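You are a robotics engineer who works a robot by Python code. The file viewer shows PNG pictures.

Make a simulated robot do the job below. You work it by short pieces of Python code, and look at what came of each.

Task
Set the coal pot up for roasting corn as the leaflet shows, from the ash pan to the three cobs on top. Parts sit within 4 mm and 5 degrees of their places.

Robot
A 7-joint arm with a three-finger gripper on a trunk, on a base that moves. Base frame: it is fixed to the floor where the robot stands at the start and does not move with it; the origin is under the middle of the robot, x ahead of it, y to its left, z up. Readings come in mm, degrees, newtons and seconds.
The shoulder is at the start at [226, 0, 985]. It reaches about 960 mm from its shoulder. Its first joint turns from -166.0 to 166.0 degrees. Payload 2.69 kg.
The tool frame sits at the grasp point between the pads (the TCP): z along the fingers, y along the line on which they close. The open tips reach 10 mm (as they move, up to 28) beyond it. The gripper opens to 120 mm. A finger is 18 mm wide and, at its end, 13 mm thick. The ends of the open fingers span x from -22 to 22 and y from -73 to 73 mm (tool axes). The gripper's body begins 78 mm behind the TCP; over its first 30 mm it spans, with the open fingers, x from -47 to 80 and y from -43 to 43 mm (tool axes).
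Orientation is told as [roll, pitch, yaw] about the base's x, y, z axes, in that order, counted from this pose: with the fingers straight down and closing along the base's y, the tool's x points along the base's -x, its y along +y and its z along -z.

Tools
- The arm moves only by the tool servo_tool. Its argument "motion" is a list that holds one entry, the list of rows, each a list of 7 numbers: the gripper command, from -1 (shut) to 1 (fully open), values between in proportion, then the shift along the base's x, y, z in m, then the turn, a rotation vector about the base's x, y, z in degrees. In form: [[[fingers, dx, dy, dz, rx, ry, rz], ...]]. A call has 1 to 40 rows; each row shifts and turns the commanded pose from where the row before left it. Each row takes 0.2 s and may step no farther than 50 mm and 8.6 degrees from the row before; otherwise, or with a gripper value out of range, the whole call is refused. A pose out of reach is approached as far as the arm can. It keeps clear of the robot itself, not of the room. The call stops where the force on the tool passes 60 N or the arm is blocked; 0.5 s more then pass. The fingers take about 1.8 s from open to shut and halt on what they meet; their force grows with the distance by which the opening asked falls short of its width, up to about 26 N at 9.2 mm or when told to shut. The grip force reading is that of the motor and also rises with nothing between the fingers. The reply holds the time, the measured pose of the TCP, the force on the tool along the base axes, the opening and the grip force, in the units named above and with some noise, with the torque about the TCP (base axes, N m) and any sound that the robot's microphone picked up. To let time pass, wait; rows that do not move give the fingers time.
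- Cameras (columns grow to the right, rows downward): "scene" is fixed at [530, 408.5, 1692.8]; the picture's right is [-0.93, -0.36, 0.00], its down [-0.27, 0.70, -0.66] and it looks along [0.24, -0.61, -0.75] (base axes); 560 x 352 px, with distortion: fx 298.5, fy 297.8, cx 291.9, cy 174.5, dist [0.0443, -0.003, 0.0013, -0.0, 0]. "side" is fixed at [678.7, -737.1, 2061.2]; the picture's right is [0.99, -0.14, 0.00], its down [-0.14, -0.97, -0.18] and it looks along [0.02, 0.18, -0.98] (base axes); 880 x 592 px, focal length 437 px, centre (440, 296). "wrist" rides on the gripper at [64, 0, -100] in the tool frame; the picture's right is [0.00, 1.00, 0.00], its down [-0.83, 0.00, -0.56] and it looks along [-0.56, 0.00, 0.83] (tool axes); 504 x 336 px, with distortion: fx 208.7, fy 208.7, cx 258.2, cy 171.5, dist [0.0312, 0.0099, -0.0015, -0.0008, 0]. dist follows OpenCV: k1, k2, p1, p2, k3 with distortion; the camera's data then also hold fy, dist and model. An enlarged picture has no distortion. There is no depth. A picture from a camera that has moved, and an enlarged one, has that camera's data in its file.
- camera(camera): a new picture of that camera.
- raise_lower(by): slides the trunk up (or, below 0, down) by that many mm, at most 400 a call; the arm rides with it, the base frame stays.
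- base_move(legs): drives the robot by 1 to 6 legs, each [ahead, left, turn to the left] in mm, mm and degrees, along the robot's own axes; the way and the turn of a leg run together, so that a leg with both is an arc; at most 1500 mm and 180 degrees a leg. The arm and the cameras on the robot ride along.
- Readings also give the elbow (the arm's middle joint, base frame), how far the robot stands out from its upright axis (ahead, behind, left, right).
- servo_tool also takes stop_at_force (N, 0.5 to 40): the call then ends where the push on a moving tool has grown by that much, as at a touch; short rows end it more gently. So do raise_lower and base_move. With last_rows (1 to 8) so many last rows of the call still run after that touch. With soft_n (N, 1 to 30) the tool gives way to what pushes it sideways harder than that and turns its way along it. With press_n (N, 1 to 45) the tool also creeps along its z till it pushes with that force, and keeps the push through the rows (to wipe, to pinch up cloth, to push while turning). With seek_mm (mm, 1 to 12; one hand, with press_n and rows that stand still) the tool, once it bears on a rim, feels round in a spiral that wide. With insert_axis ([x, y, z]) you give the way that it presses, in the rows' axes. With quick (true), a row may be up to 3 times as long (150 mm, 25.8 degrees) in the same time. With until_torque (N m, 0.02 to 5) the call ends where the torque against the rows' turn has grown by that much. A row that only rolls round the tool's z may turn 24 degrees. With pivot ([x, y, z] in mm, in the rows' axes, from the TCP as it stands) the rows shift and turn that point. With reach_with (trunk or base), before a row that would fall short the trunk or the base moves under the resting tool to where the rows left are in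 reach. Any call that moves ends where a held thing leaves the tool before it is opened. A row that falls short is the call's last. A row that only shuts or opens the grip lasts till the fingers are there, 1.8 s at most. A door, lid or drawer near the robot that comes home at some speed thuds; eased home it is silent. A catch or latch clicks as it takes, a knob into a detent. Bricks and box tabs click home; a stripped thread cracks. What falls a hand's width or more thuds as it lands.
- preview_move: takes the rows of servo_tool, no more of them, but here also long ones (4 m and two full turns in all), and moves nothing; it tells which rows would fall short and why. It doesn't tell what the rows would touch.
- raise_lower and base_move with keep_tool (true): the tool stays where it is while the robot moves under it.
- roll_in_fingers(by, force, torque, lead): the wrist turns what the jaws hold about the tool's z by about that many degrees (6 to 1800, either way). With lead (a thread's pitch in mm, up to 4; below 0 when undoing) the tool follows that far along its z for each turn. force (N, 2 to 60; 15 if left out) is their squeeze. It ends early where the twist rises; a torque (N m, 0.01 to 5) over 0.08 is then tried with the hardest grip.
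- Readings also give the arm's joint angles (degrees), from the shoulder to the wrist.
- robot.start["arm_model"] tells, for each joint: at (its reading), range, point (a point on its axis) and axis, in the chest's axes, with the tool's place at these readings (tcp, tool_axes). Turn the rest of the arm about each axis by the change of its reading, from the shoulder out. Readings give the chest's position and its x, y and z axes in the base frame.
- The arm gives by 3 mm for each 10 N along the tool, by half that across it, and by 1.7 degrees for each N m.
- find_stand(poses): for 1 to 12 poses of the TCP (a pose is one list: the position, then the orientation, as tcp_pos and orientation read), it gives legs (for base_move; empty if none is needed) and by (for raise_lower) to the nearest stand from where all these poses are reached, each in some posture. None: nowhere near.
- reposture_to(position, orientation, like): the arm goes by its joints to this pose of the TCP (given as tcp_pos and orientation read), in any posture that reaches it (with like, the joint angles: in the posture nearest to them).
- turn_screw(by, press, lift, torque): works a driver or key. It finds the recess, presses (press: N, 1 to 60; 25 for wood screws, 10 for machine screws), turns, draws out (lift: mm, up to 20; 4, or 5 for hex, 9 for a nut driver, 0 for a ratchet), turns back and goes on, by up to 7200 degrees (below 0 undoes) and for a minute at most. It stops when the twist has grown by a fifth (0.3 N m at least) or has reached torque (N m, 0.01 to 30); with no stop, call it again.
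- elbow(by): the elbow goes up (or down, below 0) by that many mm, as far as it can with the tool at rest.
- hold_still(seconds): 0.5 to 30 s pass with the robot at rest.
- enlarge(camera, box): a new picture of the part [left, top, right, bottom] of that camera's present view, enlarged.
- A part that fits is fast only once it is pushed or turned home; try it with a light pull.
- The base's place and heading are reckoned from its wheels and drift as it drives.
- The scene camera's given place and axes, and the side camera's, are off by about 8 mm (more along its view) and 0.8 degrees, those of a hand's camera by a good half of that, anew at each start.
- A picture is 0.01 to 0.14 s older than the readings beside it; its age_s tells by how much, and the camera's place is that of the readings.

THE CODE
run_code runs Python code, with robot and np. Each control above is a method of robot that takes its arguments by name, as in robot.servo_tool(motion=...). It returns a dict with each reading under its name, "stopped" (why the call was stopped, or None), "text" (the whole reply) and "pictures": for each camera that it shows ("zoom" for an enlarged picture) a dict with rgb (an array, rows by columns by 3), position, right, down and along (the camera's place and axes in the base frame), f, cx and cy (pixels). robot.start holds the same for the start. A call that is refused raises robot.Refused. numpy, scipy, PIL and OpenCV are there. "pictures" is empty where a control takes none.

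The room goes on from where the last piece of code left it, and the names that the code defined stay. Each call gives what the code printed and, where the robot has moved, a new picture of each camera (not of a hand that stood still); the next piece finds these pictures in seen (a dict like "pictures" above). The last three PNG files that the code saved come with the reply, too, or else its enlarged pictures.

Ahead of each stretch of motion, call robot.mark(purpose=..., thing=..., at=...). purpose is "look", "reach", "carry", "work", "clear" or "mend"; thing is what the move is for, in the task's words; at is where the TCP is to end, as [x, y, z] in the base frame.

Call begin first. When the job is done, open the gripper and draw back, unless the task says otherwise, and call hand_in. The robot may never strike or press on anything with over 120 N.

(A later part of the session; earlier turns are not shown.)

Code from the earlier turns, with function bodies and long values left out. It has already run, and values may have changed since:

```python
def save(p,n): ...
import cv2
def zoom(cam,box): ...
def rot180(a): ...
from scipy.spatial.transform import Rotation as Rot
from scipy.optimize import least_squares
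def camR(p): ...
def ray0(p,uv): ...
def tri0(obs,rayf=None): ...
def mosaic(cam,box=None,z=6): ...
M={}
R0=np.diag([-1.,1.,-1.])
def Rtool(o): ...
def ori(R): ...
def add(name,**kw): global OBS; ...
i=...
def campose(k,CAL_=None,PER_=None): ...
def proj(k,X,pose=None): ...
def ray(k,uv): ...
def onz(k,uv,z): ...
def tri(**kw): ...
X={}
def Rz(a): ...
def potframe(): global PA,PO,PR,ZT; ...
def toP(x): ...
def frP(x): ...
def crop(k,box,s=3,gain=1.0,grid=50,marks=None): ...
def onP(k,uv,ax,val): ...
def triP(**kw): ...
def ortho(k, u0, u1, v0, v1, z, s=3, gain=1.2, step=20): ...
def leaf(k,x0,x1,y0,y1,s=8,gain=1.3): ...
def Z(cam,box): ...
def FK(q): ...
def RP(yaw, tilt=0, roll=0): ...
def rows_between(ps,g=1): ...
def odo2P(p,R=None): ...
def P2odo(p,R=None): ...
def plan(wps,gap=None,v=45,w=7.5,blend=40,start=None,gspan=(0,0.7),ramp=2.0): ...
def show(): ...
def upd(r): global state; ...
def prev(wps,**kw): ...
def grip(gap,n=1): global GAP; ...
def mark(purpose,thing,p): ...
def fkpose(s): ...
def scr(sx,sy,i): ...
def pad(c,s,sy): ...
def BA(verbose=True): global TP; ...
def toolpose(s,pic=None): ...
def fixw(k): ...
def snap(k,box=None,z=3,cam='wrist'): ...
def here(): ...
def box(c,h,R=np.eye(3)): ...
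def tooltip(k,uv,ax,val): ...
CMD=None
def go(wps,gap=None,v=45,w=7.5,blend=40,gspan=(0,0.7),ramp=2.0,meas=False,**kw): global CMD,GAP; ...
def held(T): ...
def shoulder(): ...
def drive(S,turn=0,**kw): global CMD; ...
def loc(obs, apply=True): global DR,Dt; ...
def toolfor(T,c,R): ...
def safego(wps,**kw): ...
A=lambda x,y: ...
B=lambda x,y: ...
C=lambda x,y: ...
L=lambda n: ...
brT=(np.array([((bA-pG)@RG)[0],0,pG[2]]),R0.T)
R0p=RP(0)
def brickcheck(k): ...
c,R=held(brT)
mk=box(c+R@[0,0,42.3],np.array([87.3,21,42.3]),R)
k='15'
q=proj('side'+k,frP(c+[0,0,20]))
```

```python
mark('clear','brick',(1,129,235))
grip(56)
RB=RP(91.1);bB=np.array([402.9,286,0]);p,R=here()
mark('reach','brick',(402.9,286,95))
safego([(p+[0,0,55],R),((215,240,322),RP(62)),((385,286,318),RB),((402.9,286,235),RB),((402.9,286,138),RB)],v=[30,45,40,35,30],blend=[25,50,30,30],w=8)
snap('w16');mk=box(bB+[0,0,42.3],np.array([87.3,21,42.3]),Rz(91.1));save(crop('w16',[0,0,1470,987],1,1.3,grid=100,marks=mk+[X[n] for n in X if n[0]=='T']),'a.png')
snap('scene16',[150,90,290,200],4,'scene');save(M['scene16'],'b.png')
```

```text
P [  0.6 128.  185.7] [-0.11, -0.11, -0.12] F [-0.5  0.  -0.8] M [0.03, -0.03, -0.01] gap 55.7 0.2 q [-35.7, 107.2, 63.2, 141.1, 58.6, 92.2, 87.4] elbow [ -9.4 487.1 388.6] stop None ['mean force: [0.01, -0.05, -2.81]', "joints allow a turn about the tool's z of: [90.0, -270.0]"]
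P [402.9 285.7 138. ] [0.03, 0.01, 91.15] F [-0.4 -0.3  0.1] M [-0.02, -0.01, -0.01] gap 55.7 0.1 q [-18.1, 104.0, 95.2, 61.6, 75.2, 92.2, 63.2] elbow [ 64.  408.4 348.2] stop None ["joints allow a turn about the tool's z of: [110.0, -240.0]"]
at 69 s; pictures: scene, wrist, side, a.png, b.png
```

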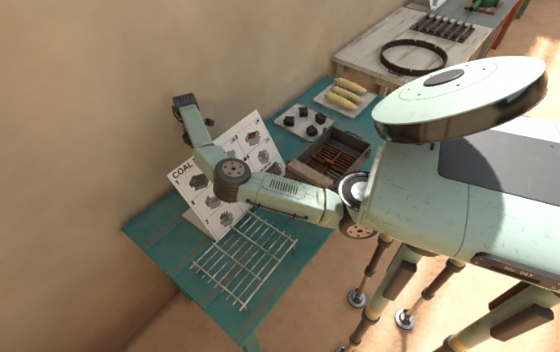

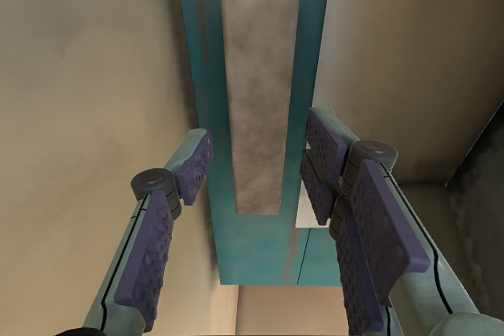

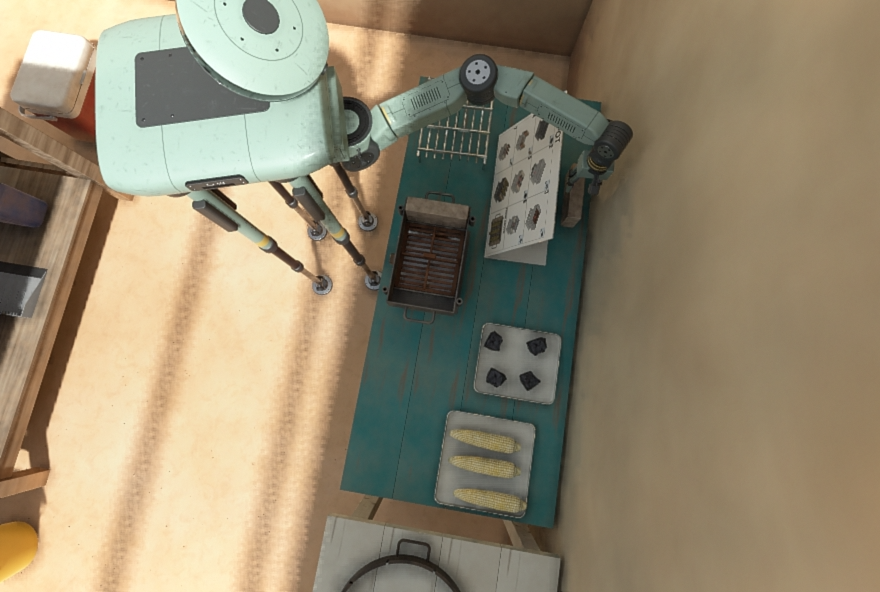

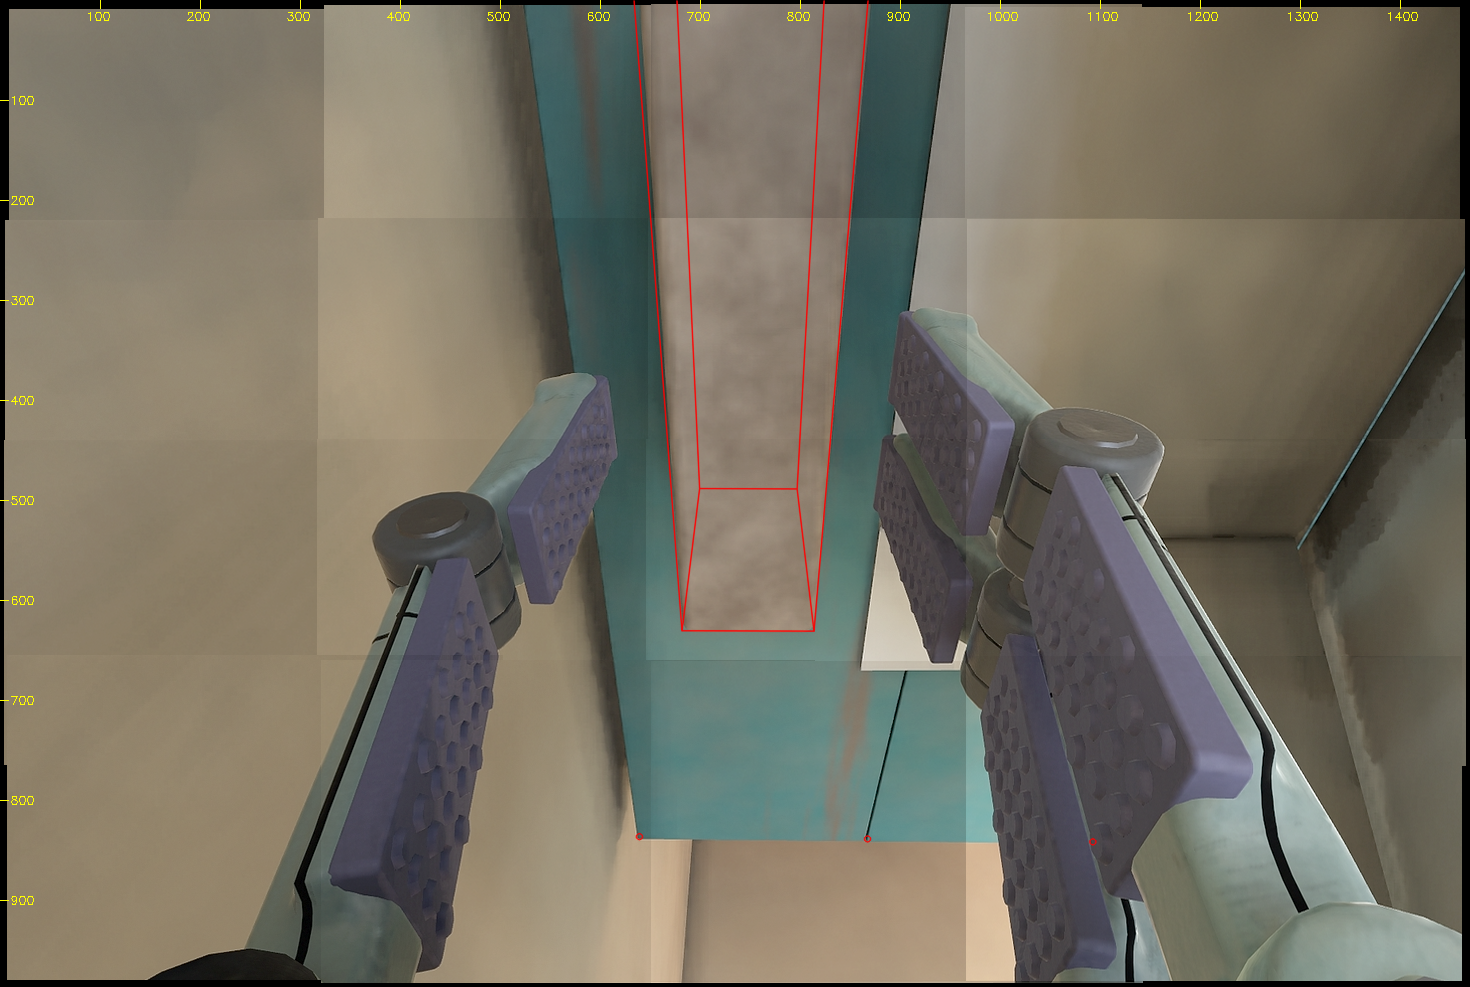

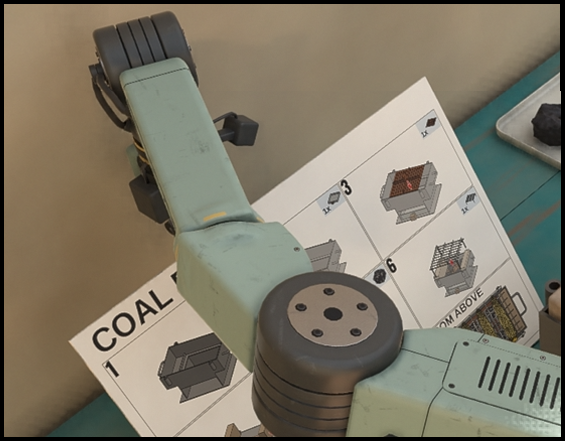

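```python
go([((402.7,286,95),RB)],v=16)
grip(0)
pG,RG=here();brT=(np.array([((bB-pG)@RG)[0],0,pG[2]]),R0.T);print(brT[0])
from scipy.spatial import cKDTree
def quad(a,b,c,d,n=90):
    s,t=np.meshgrid(np.linspace(0,1,n),np.linspace(0,1,n));s=s.reshape(-1,1);t=t.reshape(-1,1);a,b,c,d=map(np.array,(a,b,c,d))
    return (1-t)*((1-s)*a+s*b)+t*((1-s)*d+s*c)
def bpts(c,h,n=14):
    g=np.stack(np.meshgrid(*[np.linspace(-1,1,n)]*3),-1).reshape(-1,3);g=g[np.abs(g).max(1)>.999];return np.array(c)+g*h
leafT=cKDTree(np.vstack([quad((147.4,478.8,0),(162,57,0),(311.4,61.6,265),(298,481,265)),quad((341.3,481,0),(354.2,63.2,0),(312,61.6,265),(299,481,265))]))
potT=cKDTree(bpts((0,0,78),(114,155,78),60))
wps=[((400,282,130),RB),((386,120,205),RB),((378,-25,212),RP(84)),((295,-75,240),RP(55)),((180,-118,270),RP(18)),((0,-128.2,270),R0p),((0,-128.2,256),R0p)]
kw=dict(v=[22,34,34,34,34,34,14],blend=[20,50,50,50,50,12])
rows,path=plan(wps,**kw);bp=bpts((0,0,52.4),(87.3,21,42.3))
print(len(rows),[(int(leafT.query(p+bp@R.T)[0].min()),int(potT.query(p+bp@R.T)[0].min()),int(480-(p+bp@R.T)[:,0].max())) for p,R in path])
print(robot.preview_move(motion=[rows])['text'])
```

```text
P [403.3 286.2  94.3] [-0.0, -0.03, 91.18] F [ 0.8 -0.4  0.5] M [-0.0, -0.02, 0.01] gap 55.7 0.1 q [-18.7, 100.9, 97.0, 63.6, 77.2, 88.7, 62.2] elbow [ 65.7 416.  329. ] stop None ["joints allow a turn about the tool's z of: [110.0, -240.0]"]
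P [403.  286.1  94.4] [0.18, -0.03, 91.12] F [-2.1 -2.3 -0.3] M [0.0, 0.03, -0.01] gap 42.0 25.7 q [-18.6, 100.9, 97.0, 63.4, 77.1, 88.9, 62.4] elbow [ 64.7 416.2 331.1] stop None ['mean force: [-1.52, -0.09, 0.11]', "joints allow a turn about the tool's z of: [110.0, -240.0]"]
[ 0.2  0.  94.4]
29 [(33, 272, 54), (33, 272, 54), (34, 270, 56), (35, 267, 58), (34, 263, 60), (32, 260, 63), (31, 256, 65), (30, 253, 68), (28, 250, 70), (26, 248, 74), (25, 244, 73), (25, 240, 72), (25, 232, 75), (23, 214, 80), (24, 186, 87), (32, 156, 99), (45, 126, 112), (59, 96, 126), (74, 68, 142), (88, 40, 160), (104, 17, 178), (120, 15, 200), (133, 18, 227), (146, 19, 258), (162, 19, 292), (181, 19, 325), (202, 19, 359), (222, 17, 390), (220, 8, 392), (219, 5, 392)]
every row is in reach
at 72 s; pictures: scene, wrist, side
```

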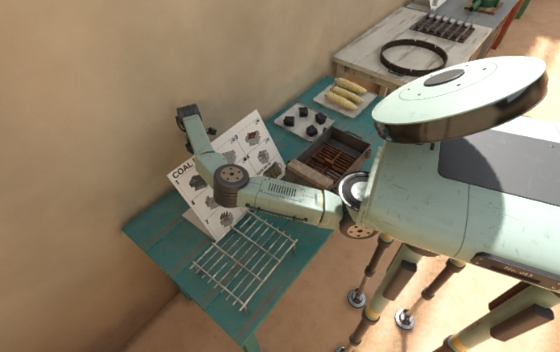

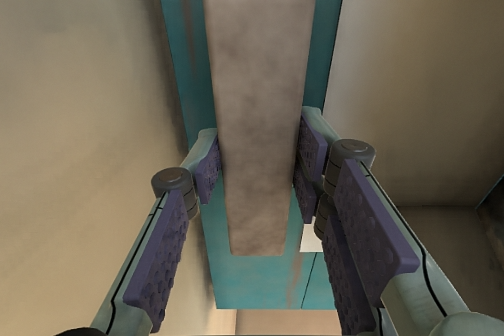

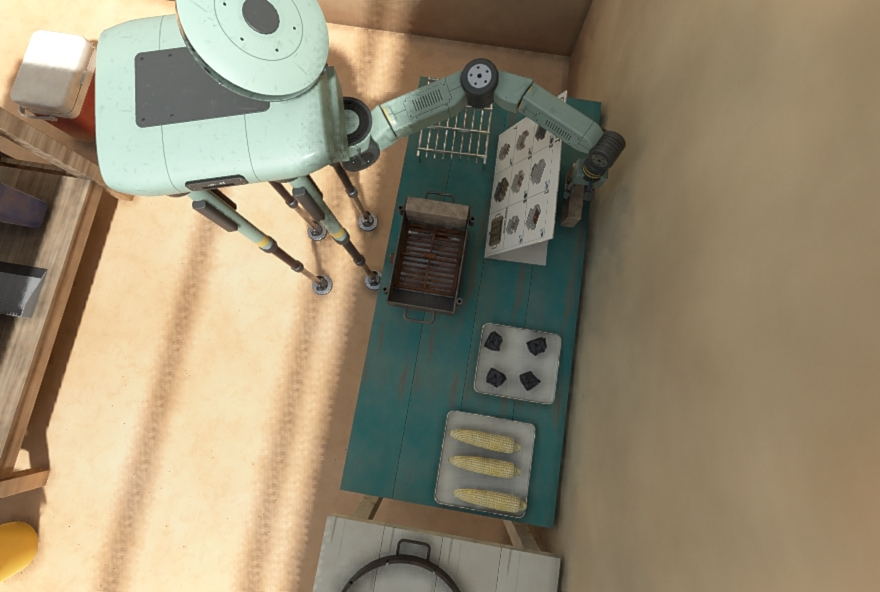

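```python
wps[3]=((295,-75,248),RP(55));wps[4]=((180,-118,276),RP(18))
mark('carry','brick',(0,-128.2,184))
safego(wps,**kw);print(odo2P(CMD[0]))
brickcheck('17')
```

```text
P [   1.1 -128.2  255.1] [0.1, 0.1, 0.05] F [ -0.2   0.2 -12.6] M [-0.04, -0.04, 0.01] gap 42.0 25.3 q [15.5, 112.1, 72.0, 105.6, 63.4, 100.1, 70.4] elbow [ 88.1 212.1 411. ] stop None ["joints allow a turn about the tool's z of: [100.0, -240.0]"]
[   0.  -128.2  256. ]
[   0.7 -128.   160.7] [0.1, 0.1, 0.05]
at 78 s; pictures: scene, wrist, side, a.png, b.png
```

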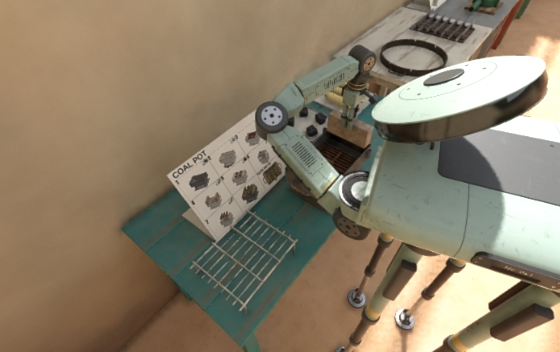

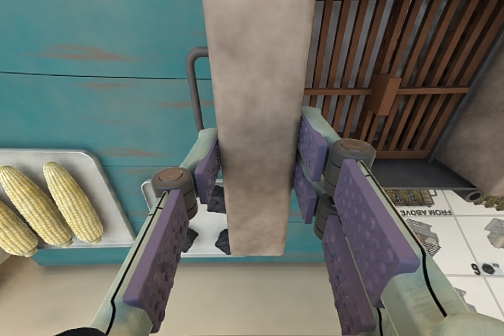

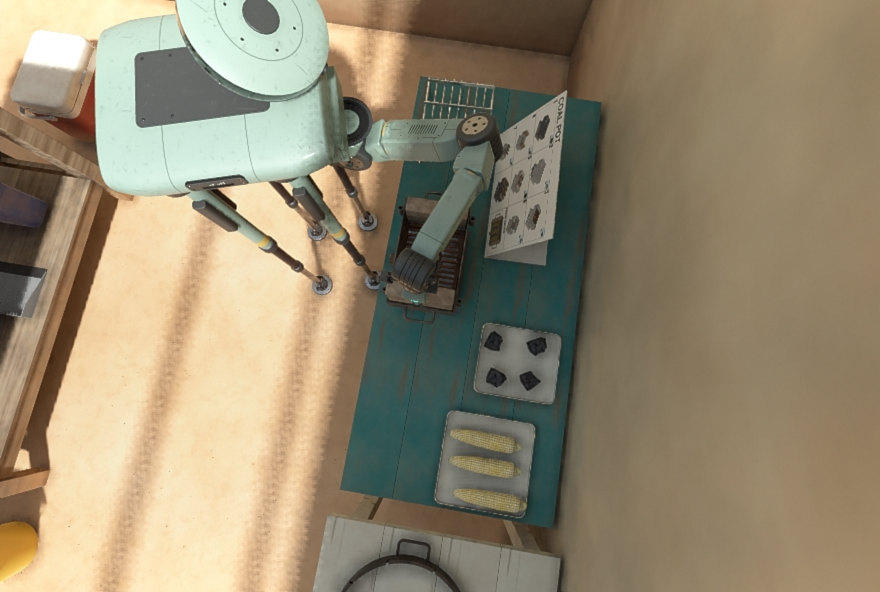

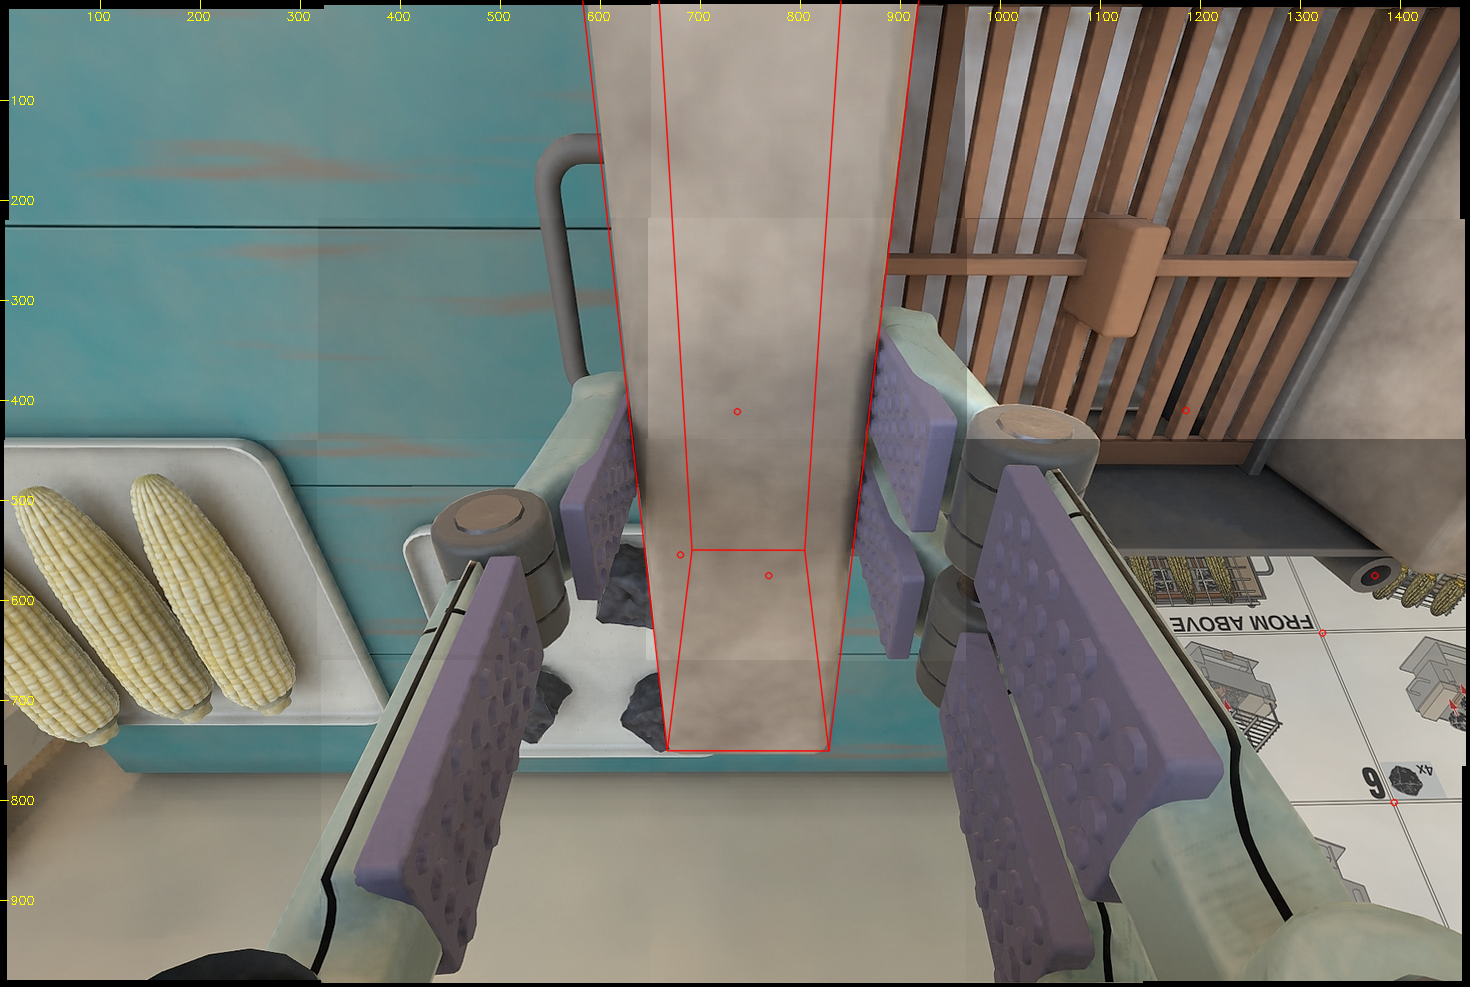

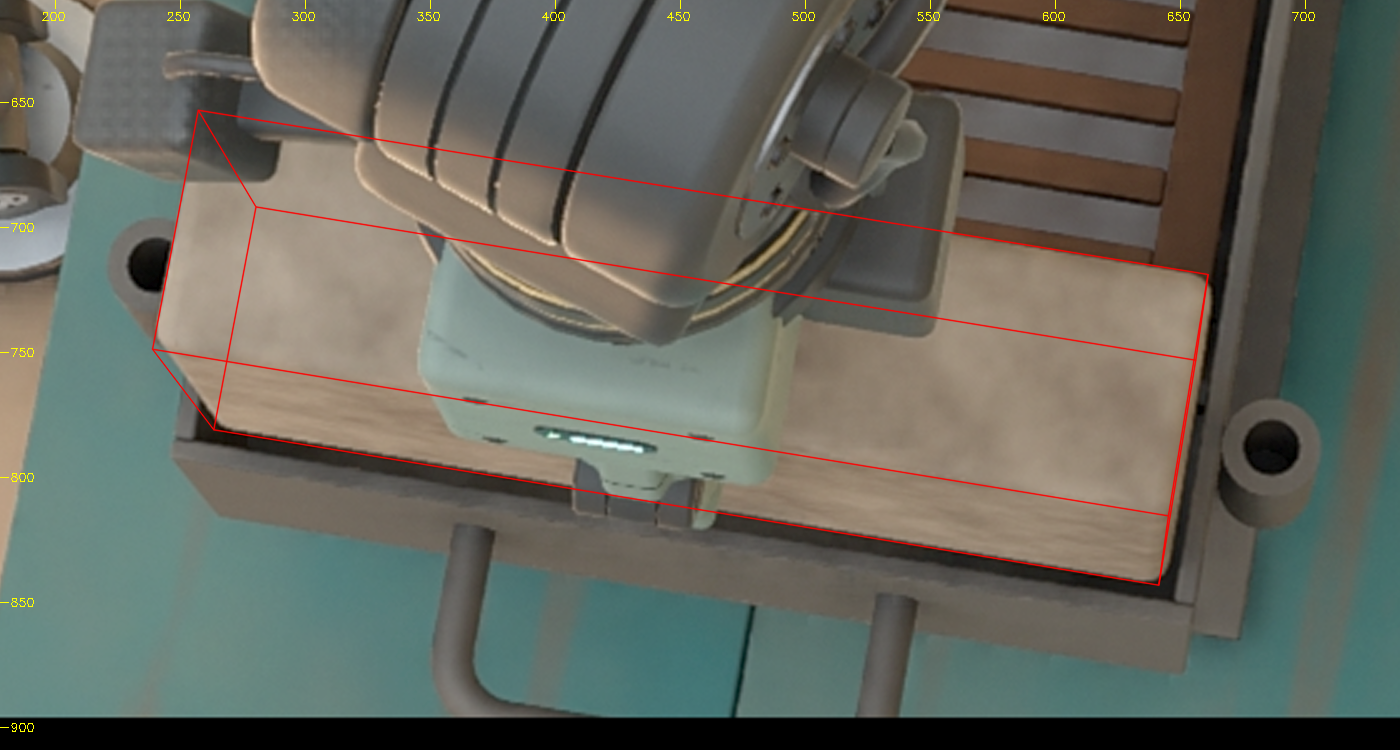

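```python
go([((-0.6,-128.2,200),R0p)],v=16)
c,R=held(brT);print(c)
r=go([((-0.6,-128.2,181),R0p)],v=5,ramp=1,stop_at_force=7)
c,R=held(brT);print(c)
save(leaf('wL6',-110,-30,-80,-10,16),'a.png');save(leaf('wL6',-20,3,-90,-70,30),'b.png');save(leaf('wL8',10,125,5,90,10),'c.png')
```

```text
P [   0.3 -128.2  199.4] [0.08, 0.09, 0.11] F [  0.1   1.  -11.9] M [0.01, -0.04, 0.02] gap 42.0 26.2 q [14.9, 108.4, 76.7, 110.5, 68.0, 95.4, 68.7] elbow [ 99.1 217.2 389.7] stop None ["joints allow a turn about the tool's z of: [110.0, -240.0]"]
[  -0.  -128.1  105. ]
P [   1.6 -127.9  185.6] [0.11, 0.07, 0.1] F [  0.5   0.6 -10.2] M [-0.02, -0.05, -0.02] gap 42.0 25.7 q [14.9, 107.5, 78.0, 111.4, 69.3, 94.3, 68.4] elbow [102.3 218.8 380.4] stop stopped in row 5: the force on the tool changed by as much as was asked; the commanded pose now lies on the row's line, as far along as the tool got ["joints allow a turn about the tool's z of: [100.0, -240.0]", "stopped in row 5: the force on the tool changed by as much as was asked; the commanded pose now lies on the row's line, as far along as the tool got"]
[   1.3 -127.8   91.2]
at 81 s; pictures: scene, wrist, side, a.png, b.png, c.png
```

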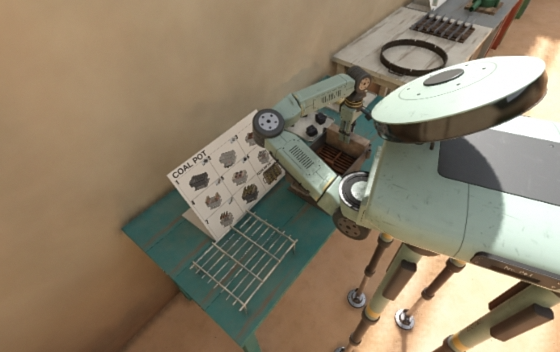

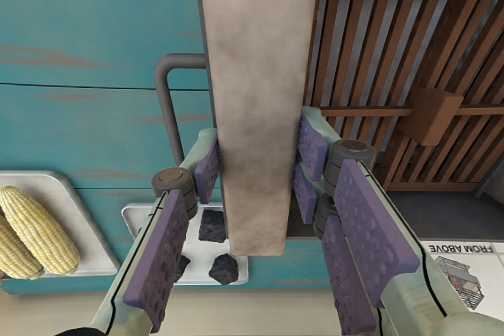

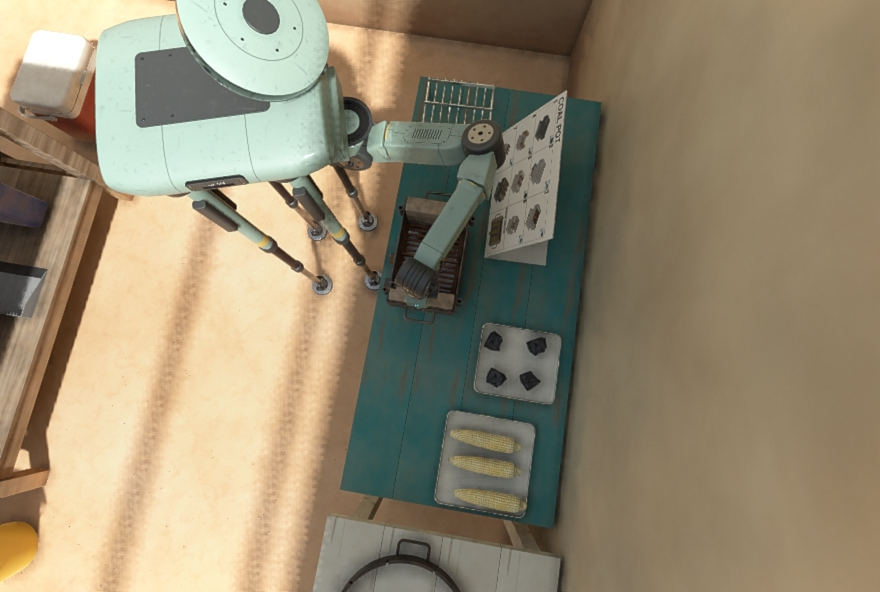

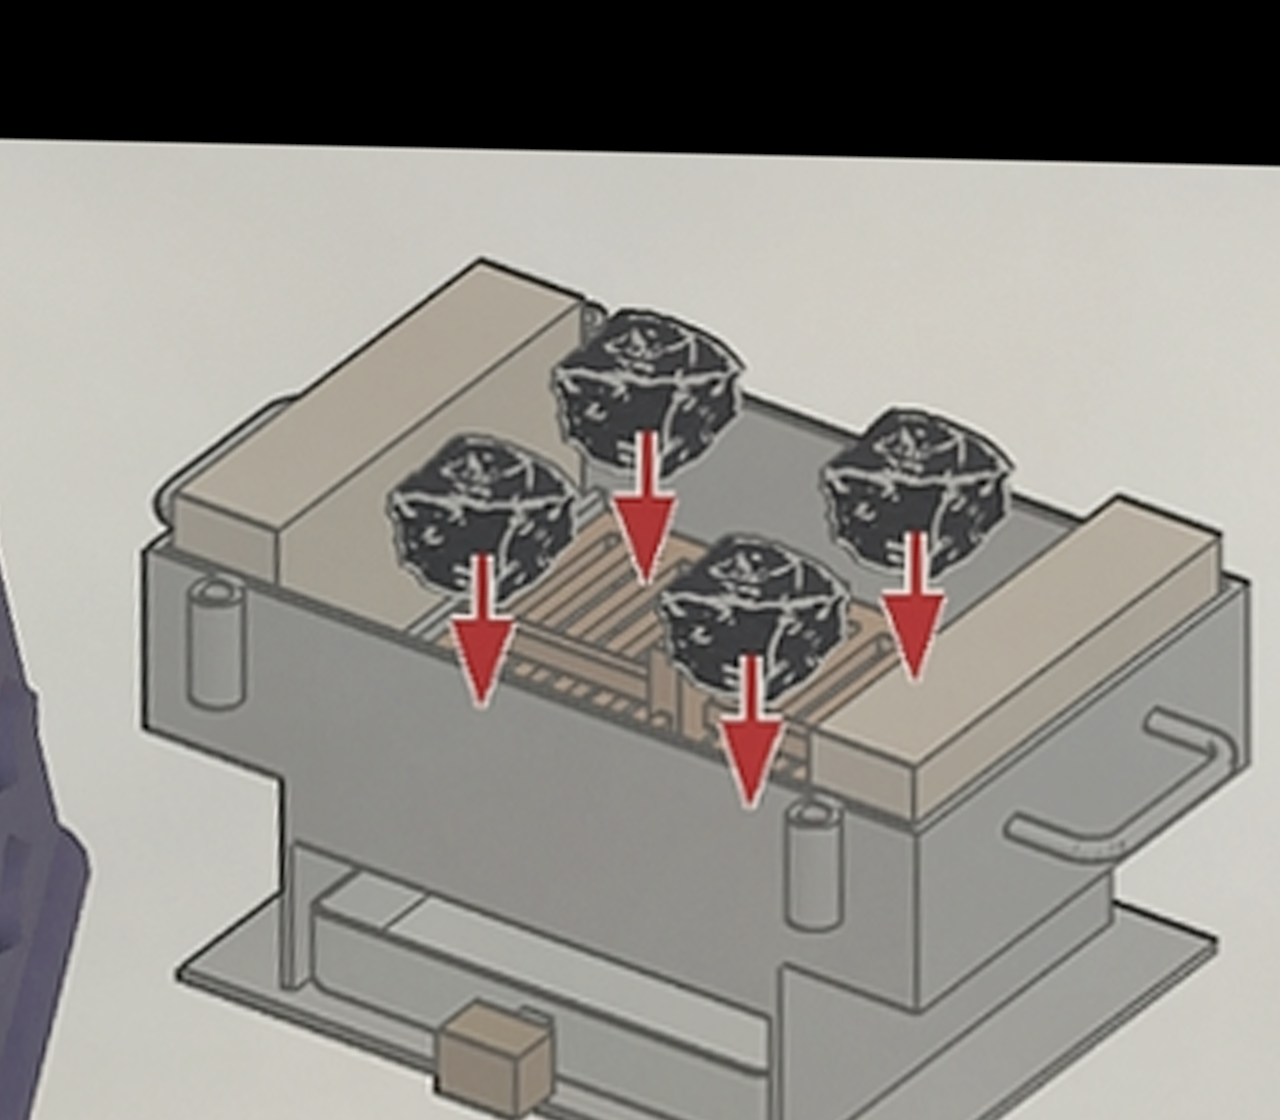

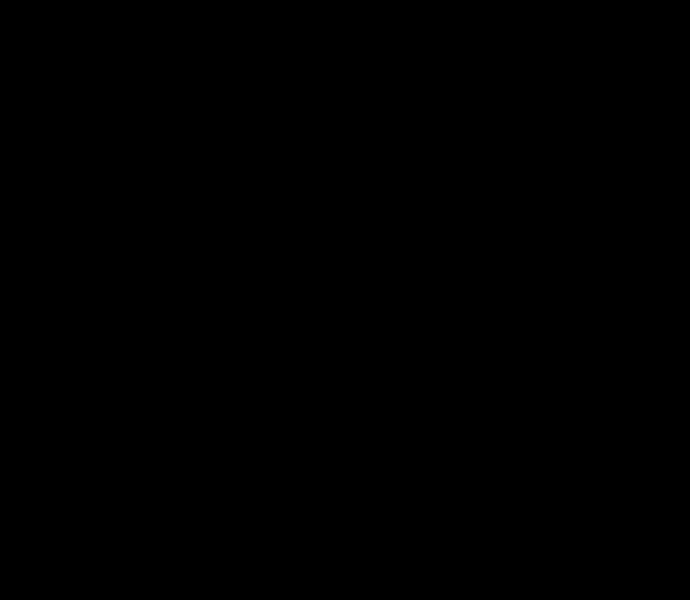

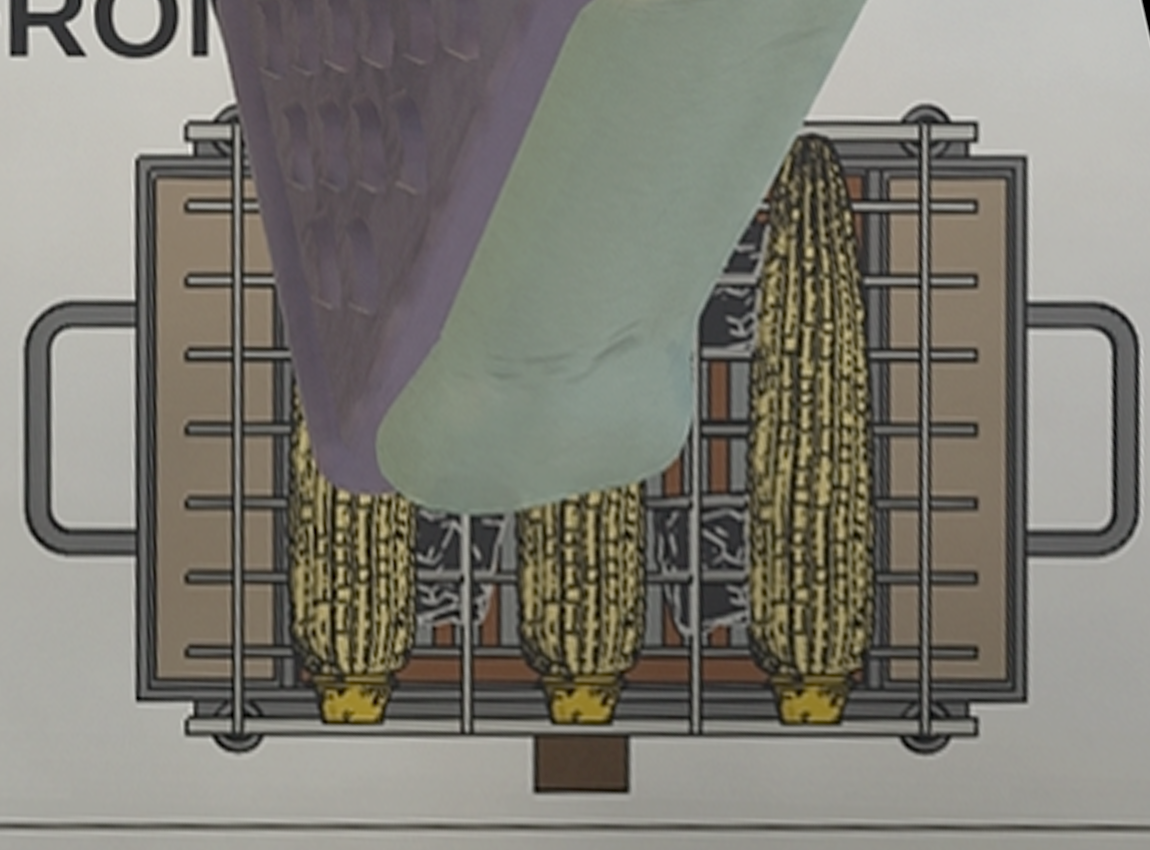

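```python
mark('clear','brick',(10,-128,250))
grip(56)
p,R=here()
go([(p+[0,0,40],R),((30,-128,255),R)],gap=76,v=30,gspan=(0.4,1))
CO={'NL':(226,-202),'NR':(249,-308),'FL':(356,-197),'FR':(347,-300)}
def rotview(k,c,a,z=35,h=45,s=5,gain=2.2):
    yy,xx=np.meshgrid(h-(np.arange(int(2*h*s))+.5)/s,h-(np.arange(int(2*h*s))+.5)/s)
    Q=np.stack([xx,yy,0*xx],-1)@Rz(a).T+[c[0],c[1],z];q=(proj(k,frP(Q))-.5).astype(np.float32)
    im=cv2.remap(M[k]['rgb'],q[...,0],q[...,1],cv2.INTER_CUBIC);return np.clip(255*(im/255.)**(1/gain),0,255).astype(np.uint8)
def sil(k,c,a=0,z=30):
    im=rotview(k,c,a,z,gain=1);m=(im.mean(2)<92).astype(np.uint8);m=cv2.morphologyEx(m,cv2.MORPH_CLOSE,np.ones((5,5)))
    cs=max(cv2.findContours(m,cv2.RETR_EXTERNAL,cv2.CHAIN_APPROX_NONE)[0],key=len)[:,0];return np.c_[45-(cs[:,1]+.5)/5,45-(cs[:,0]+.5)/5]
an=np.radians(np.arange(360));D=np.c_[np.cos(an),np.sin(an)];SUP={}
for n,c in CO.items():
    s=sil('side0',c);h=(s@D.T).max(0);st=2*(h[:,None]*D).mean(0);SUP[n]=h-D@st;CO[n]=np.array(c)+st
YA={}
for n in CO:
    e=[np.std(np.roll(SUP['NL'],a)-SUP[n]) for a in range(360)];YA[n]=int(np.argmin(e));print(n,CO[n],YA[n],np.round(min(e),2),SUP[n].mean())
print((SUP['NL'][:180]+SUP['NL'][180:])[::10])
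save(np.hstack([rotview('side0',CO[n],YA[n]) for n in CO]),'a.png')
save(crop('scene0',[1010,265,1310,470],4,2.0),'b.png');save(crop('w13',[30,540,400,760],3.5,2.0),'c.png')
```

```text
P [   0.4 -128.7  185.3] [0.07, 0.05, 0.05] F [0.1 1.3 0.2] M [-0.01, -0.01, -0.02] gap 55.5 0.0 q [14.9, 107.5, 78.0, 111.5, 69.3, 94.3, 68.4] elbow [101.8 214.8 382.9] stop None ['mean force: [-0.1, 0.33, -3.23]', "joints allow a turn about the tool's z of: [100.0, -240.0]"]
P [  30.3 -127.1  254.4] [-0.02, 0.23, 0.06] F [0.  0.  0.6] M [-0.01, 0.02, 0.0] gap 75.8 0.1 q [14.4, 111.2, 72.8, 102.5, 64.9, 100.9, 74.7] elbow [ 90.2 222.  406.7] stop None ["joints allow a turn about the tool's z of: [100.0, -250.0]"]
NL [ 184.5 -201.3] 0 0.0 30.7654418085748
NR [ 246.8 -306.1] 74 11.37 29.357733863851585
FL [ 354.4 -193. ] 123 10.9 29.835445596492942
FR [ 345.  -297.6] 238 11.99 29.19534942199082
[ 9.  24.5 39.2 52.7 64.6 74.6 82.3 87.5 90.  89.8 89.2 86.  80.1 71.7 61.2 48.9 35.  20.1]
at 83 s; pictures: scene, wrist, side, a.png, b.png, c.png
```

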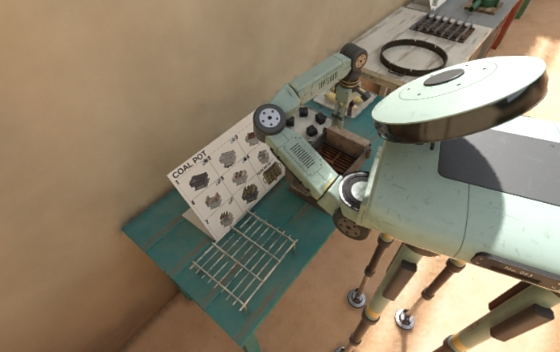

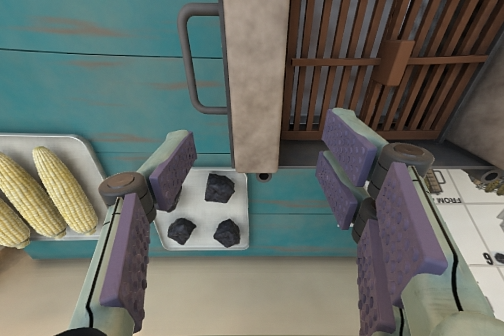

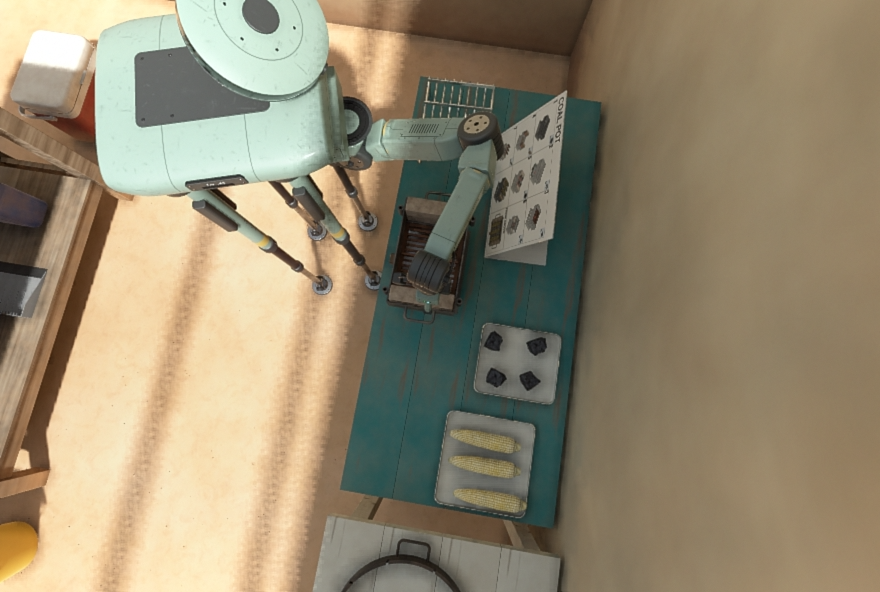

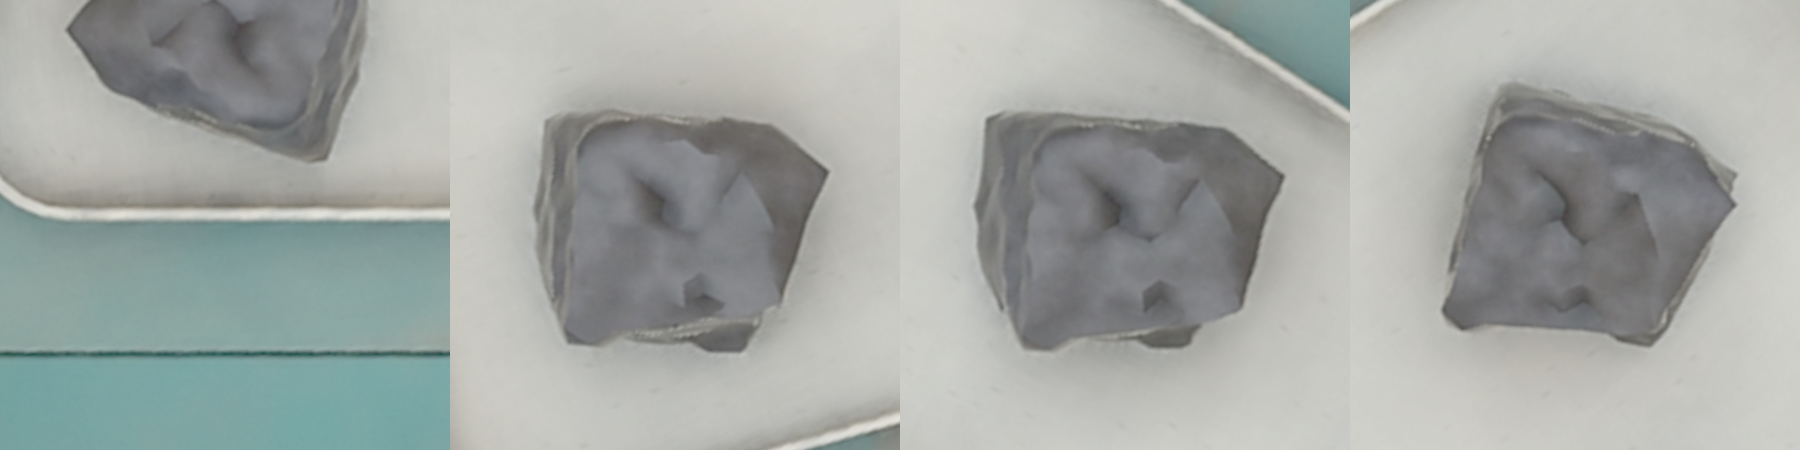

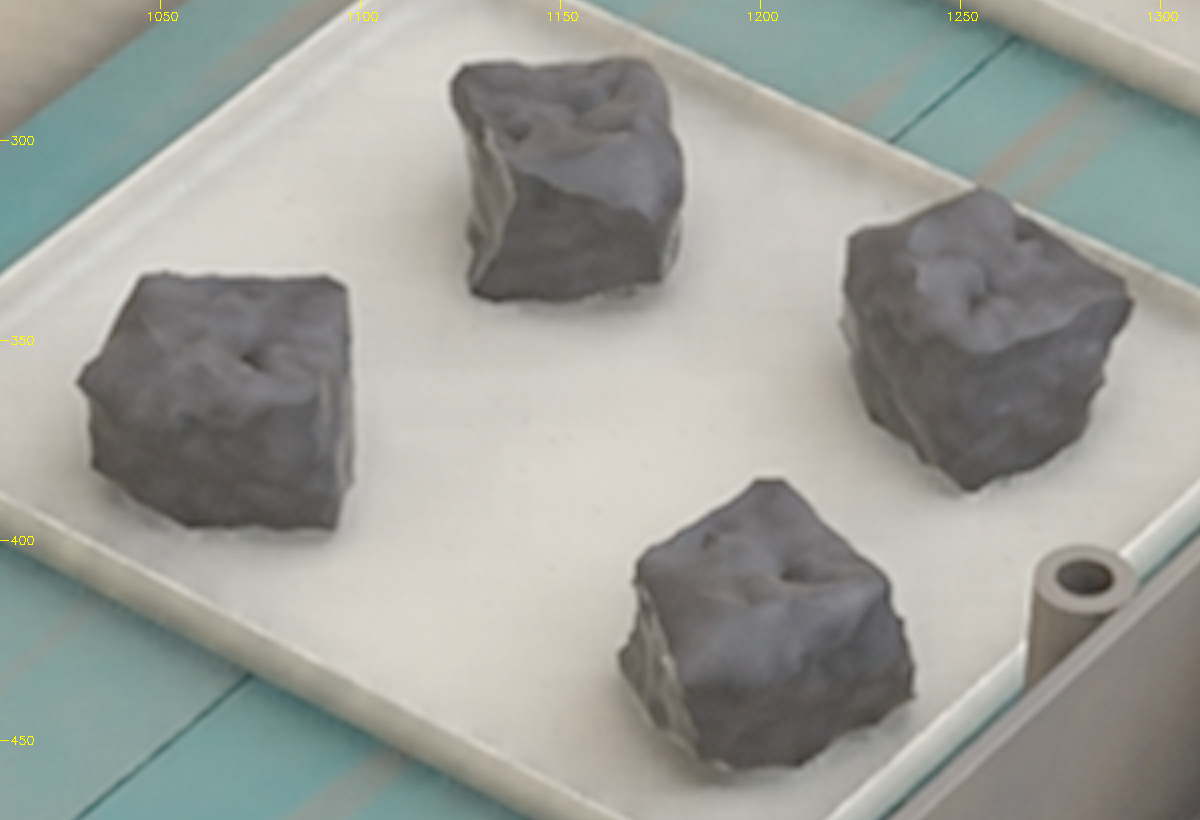

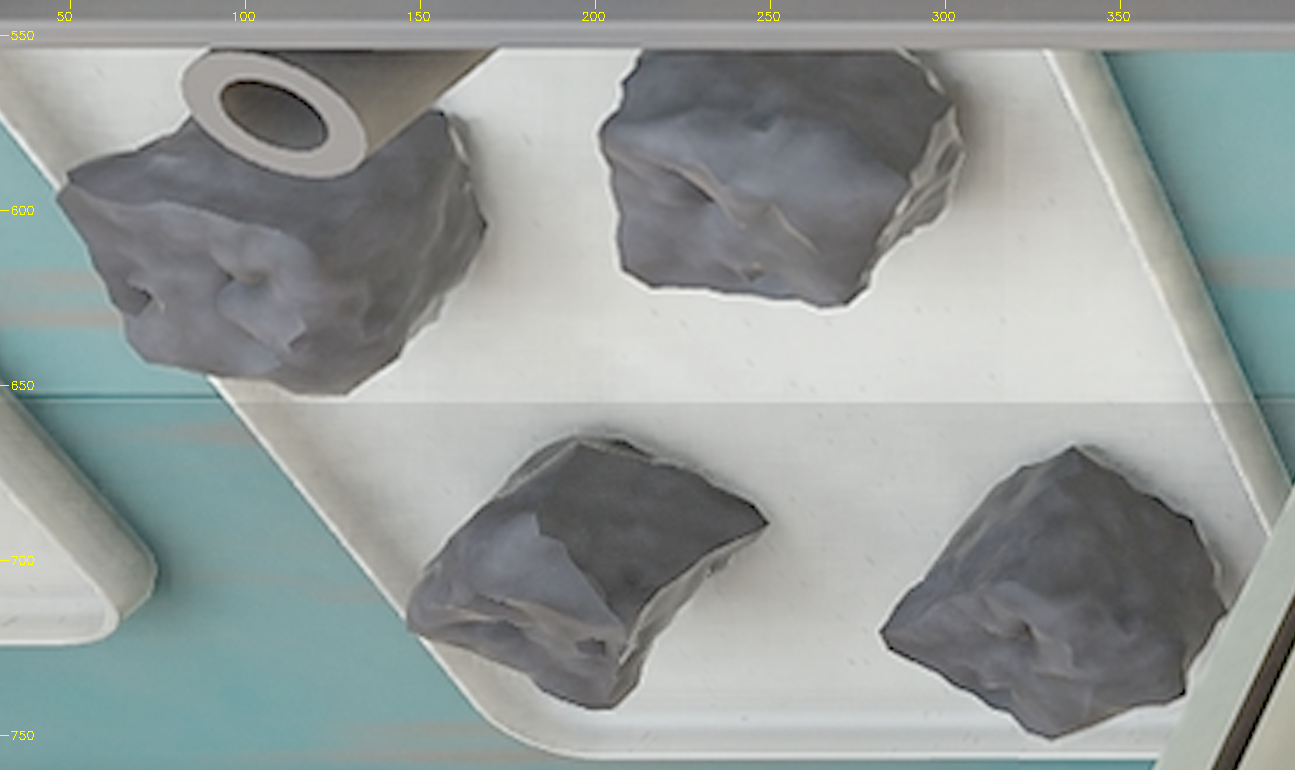

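```python
snap('w18',[150,160,276,255],4)
CO={'NL':np.array([225.,-203]),'NR':np.array([247.,-307]),'FL':np.array([355.,-195]),'FR':np.array([346.,-299])};YA={'NL':158,'NR':74,'FL':123,'FR':228}
def silh(k,c,thr=None):
    q=proj(k,frP([c[0],c[1],25]));o,_=campose(k);r=int(M[k]['f']*52/((frP([c[0],c[1],25])-o)@campose(k)[1][:,2]))
    s=max(1,int(200/r));x0,y0=int(q[0]-r),int(q[1]-r)
    im=cv2.warpAffine(M[k]['rgb'],np.array([[s,0,(-x0+.5)*s-.5],[0,s,(-y0+.5)*s-.5]],float),(2*r*s,2*r*s),flags=cv2.INTER_CUBIC,borderValue=(255,255,255))
    f=im.astype(float);g=f.mean(2);thr=(np.percentile(g,8)+np.percentile(g,55))/2
    m=((g<thr)&(f[...,1]-f[...,0]<12)).astype(np.uint8);m=cv2.morphologyEx(m,cv2.MORPH_OPEN,np.ones((3,3)))
    n,lab=cv2.connectedComponents(m);m=(lab==np.bincount(lab[r*s-30:r*s+30,r*s-30:r*s+30].ravel())[1:].argmax()+1).astype(np.uint8)
    h=cv2.convexHull(max(cv2.findContours(m,0,1)[0],key=len));cv2.polylines(im,[h],True,(255,0,0),1)
    return (h[:,0]+.5)/s+[x0,y0],cv2.resize(im,(240,240))
VW=[(k,n) for k in('side0','scene0') for n in CO]+[('w13','FR'),('w14','FR'),('w10','FL'),('w9','FL'),('w18','NL'),('w18','FL'),('w18','FR'),('w1','FL')]
PL=[];ims=[]
for k,n in VW:
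    h,im=silh(k,CO[n]);ims.append(im);o=toP(campose(k)[0]);ns=[]
    for a in np.radians(np.arange(0,360,6)):
        d=np.array([np.cos(a),np.sin(a)]);q=h[np.argmax(h@d)];r1=ray(k,q)[1]@PR;r2=ray(k,q+[-d[1],d[0]])[1]@PR
        nn=np.cross(r1,r2);nn/=np.linalg.norm(nn)
        if nn@(np.r_[CO[n],25]-o)>0: nn=-nn
        ns.append(nn)
    ns=np.array(ns);PL.append((n,ns,ns@o,k))
save(np.vstack([np.hstack(ims[:8]),np.hstack(ims[8:])]),'a.png')
NV=44;i=np.arange(NV)+.5;ph=np.arccos(1-2*i/NV);th=np.pi*(1+5**.5)*i;V0=np.c_[np.cos(th)*np.sin(ph),np.sin(th)*np.sin(ph),np.cos(ph)];V0=V0/np.linalg.norm(V0,4,axis=1)[:,None]*[24,26,21]+[0,0,24]
nm=list(CO)
def res(x):
    V=x[:NV*3].reshape(-1,3);ps=x[NV*3:NV*3+12].reshape(4,3);of=x[NV*3+12:].reshape(-1,3);r=[]
    for j,(n,ns,d,k) in enumerate(PL):
        p=ps[nm.index(n)];a=np.radians(p[2]);W=V@np.array([[np.cos(a),np.sin(a),0],[-np.sin(a),np.cos(a),0],[0,0,1]])+[p[0],p[1],0]+of[j];r.append((ns@W.T).max(1)-d)
        r.append(of[j]*(3 if k[0]=='w' else 12))
    r+=[(V-V0).ravel()*0.03,(ps[1]-np.r_[CO['NR'],YA['NR']])*3,np.minimum(V[:,2]-2.5,0)*3]
    return np.concatenate(r)
s=least_squares(res,np.r_[V0.ravel(),np.array([np.r_[CO[n],YA[n]] for n in nm]).ravel(),np.zeros(3*len(PL))],loss='soft_l1',f_scale=.7,max_nfev=60)
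CV=s.x[:NV*3].reshape(-1,3);CP=dict(zip(nm,s.x[NV*3:NV*3+12].reshape(4,3)));print(CP,CV.min(0),CV.max(0),np.round([np.std(s.fun[j*63:j*63+60]) for j in range(len(PL))],2).tolist())
```

```text
Traceback (most recent call last):
  File "code47", line 16, in <module>
    h,im=silh(k,CO[n]);ims.append(im);o=toP(campose(k)[0]);ns=[]
         ~~~~^^^^^^^^^
  File "code47", line 10, in silh
    n,lab=cv2.connectedComponents(m);m=(lab==np.bincount(lab[r*s-30:r*s+30,r*s-30:r*s+30].ravel())[1:].argmax()+1).astype(np.uint8)
                                             ~~~~~~~~~~~~~~~~~~~~~~~~~~~~~~~~~~~~~~~~~~~~~~~~~~~~~~~~~~~~~~~~^^
ValueError: attempt to get argmax of an empty sequence
at 83 s; pictures: 450_zoom.png, 451_zoom.png
```

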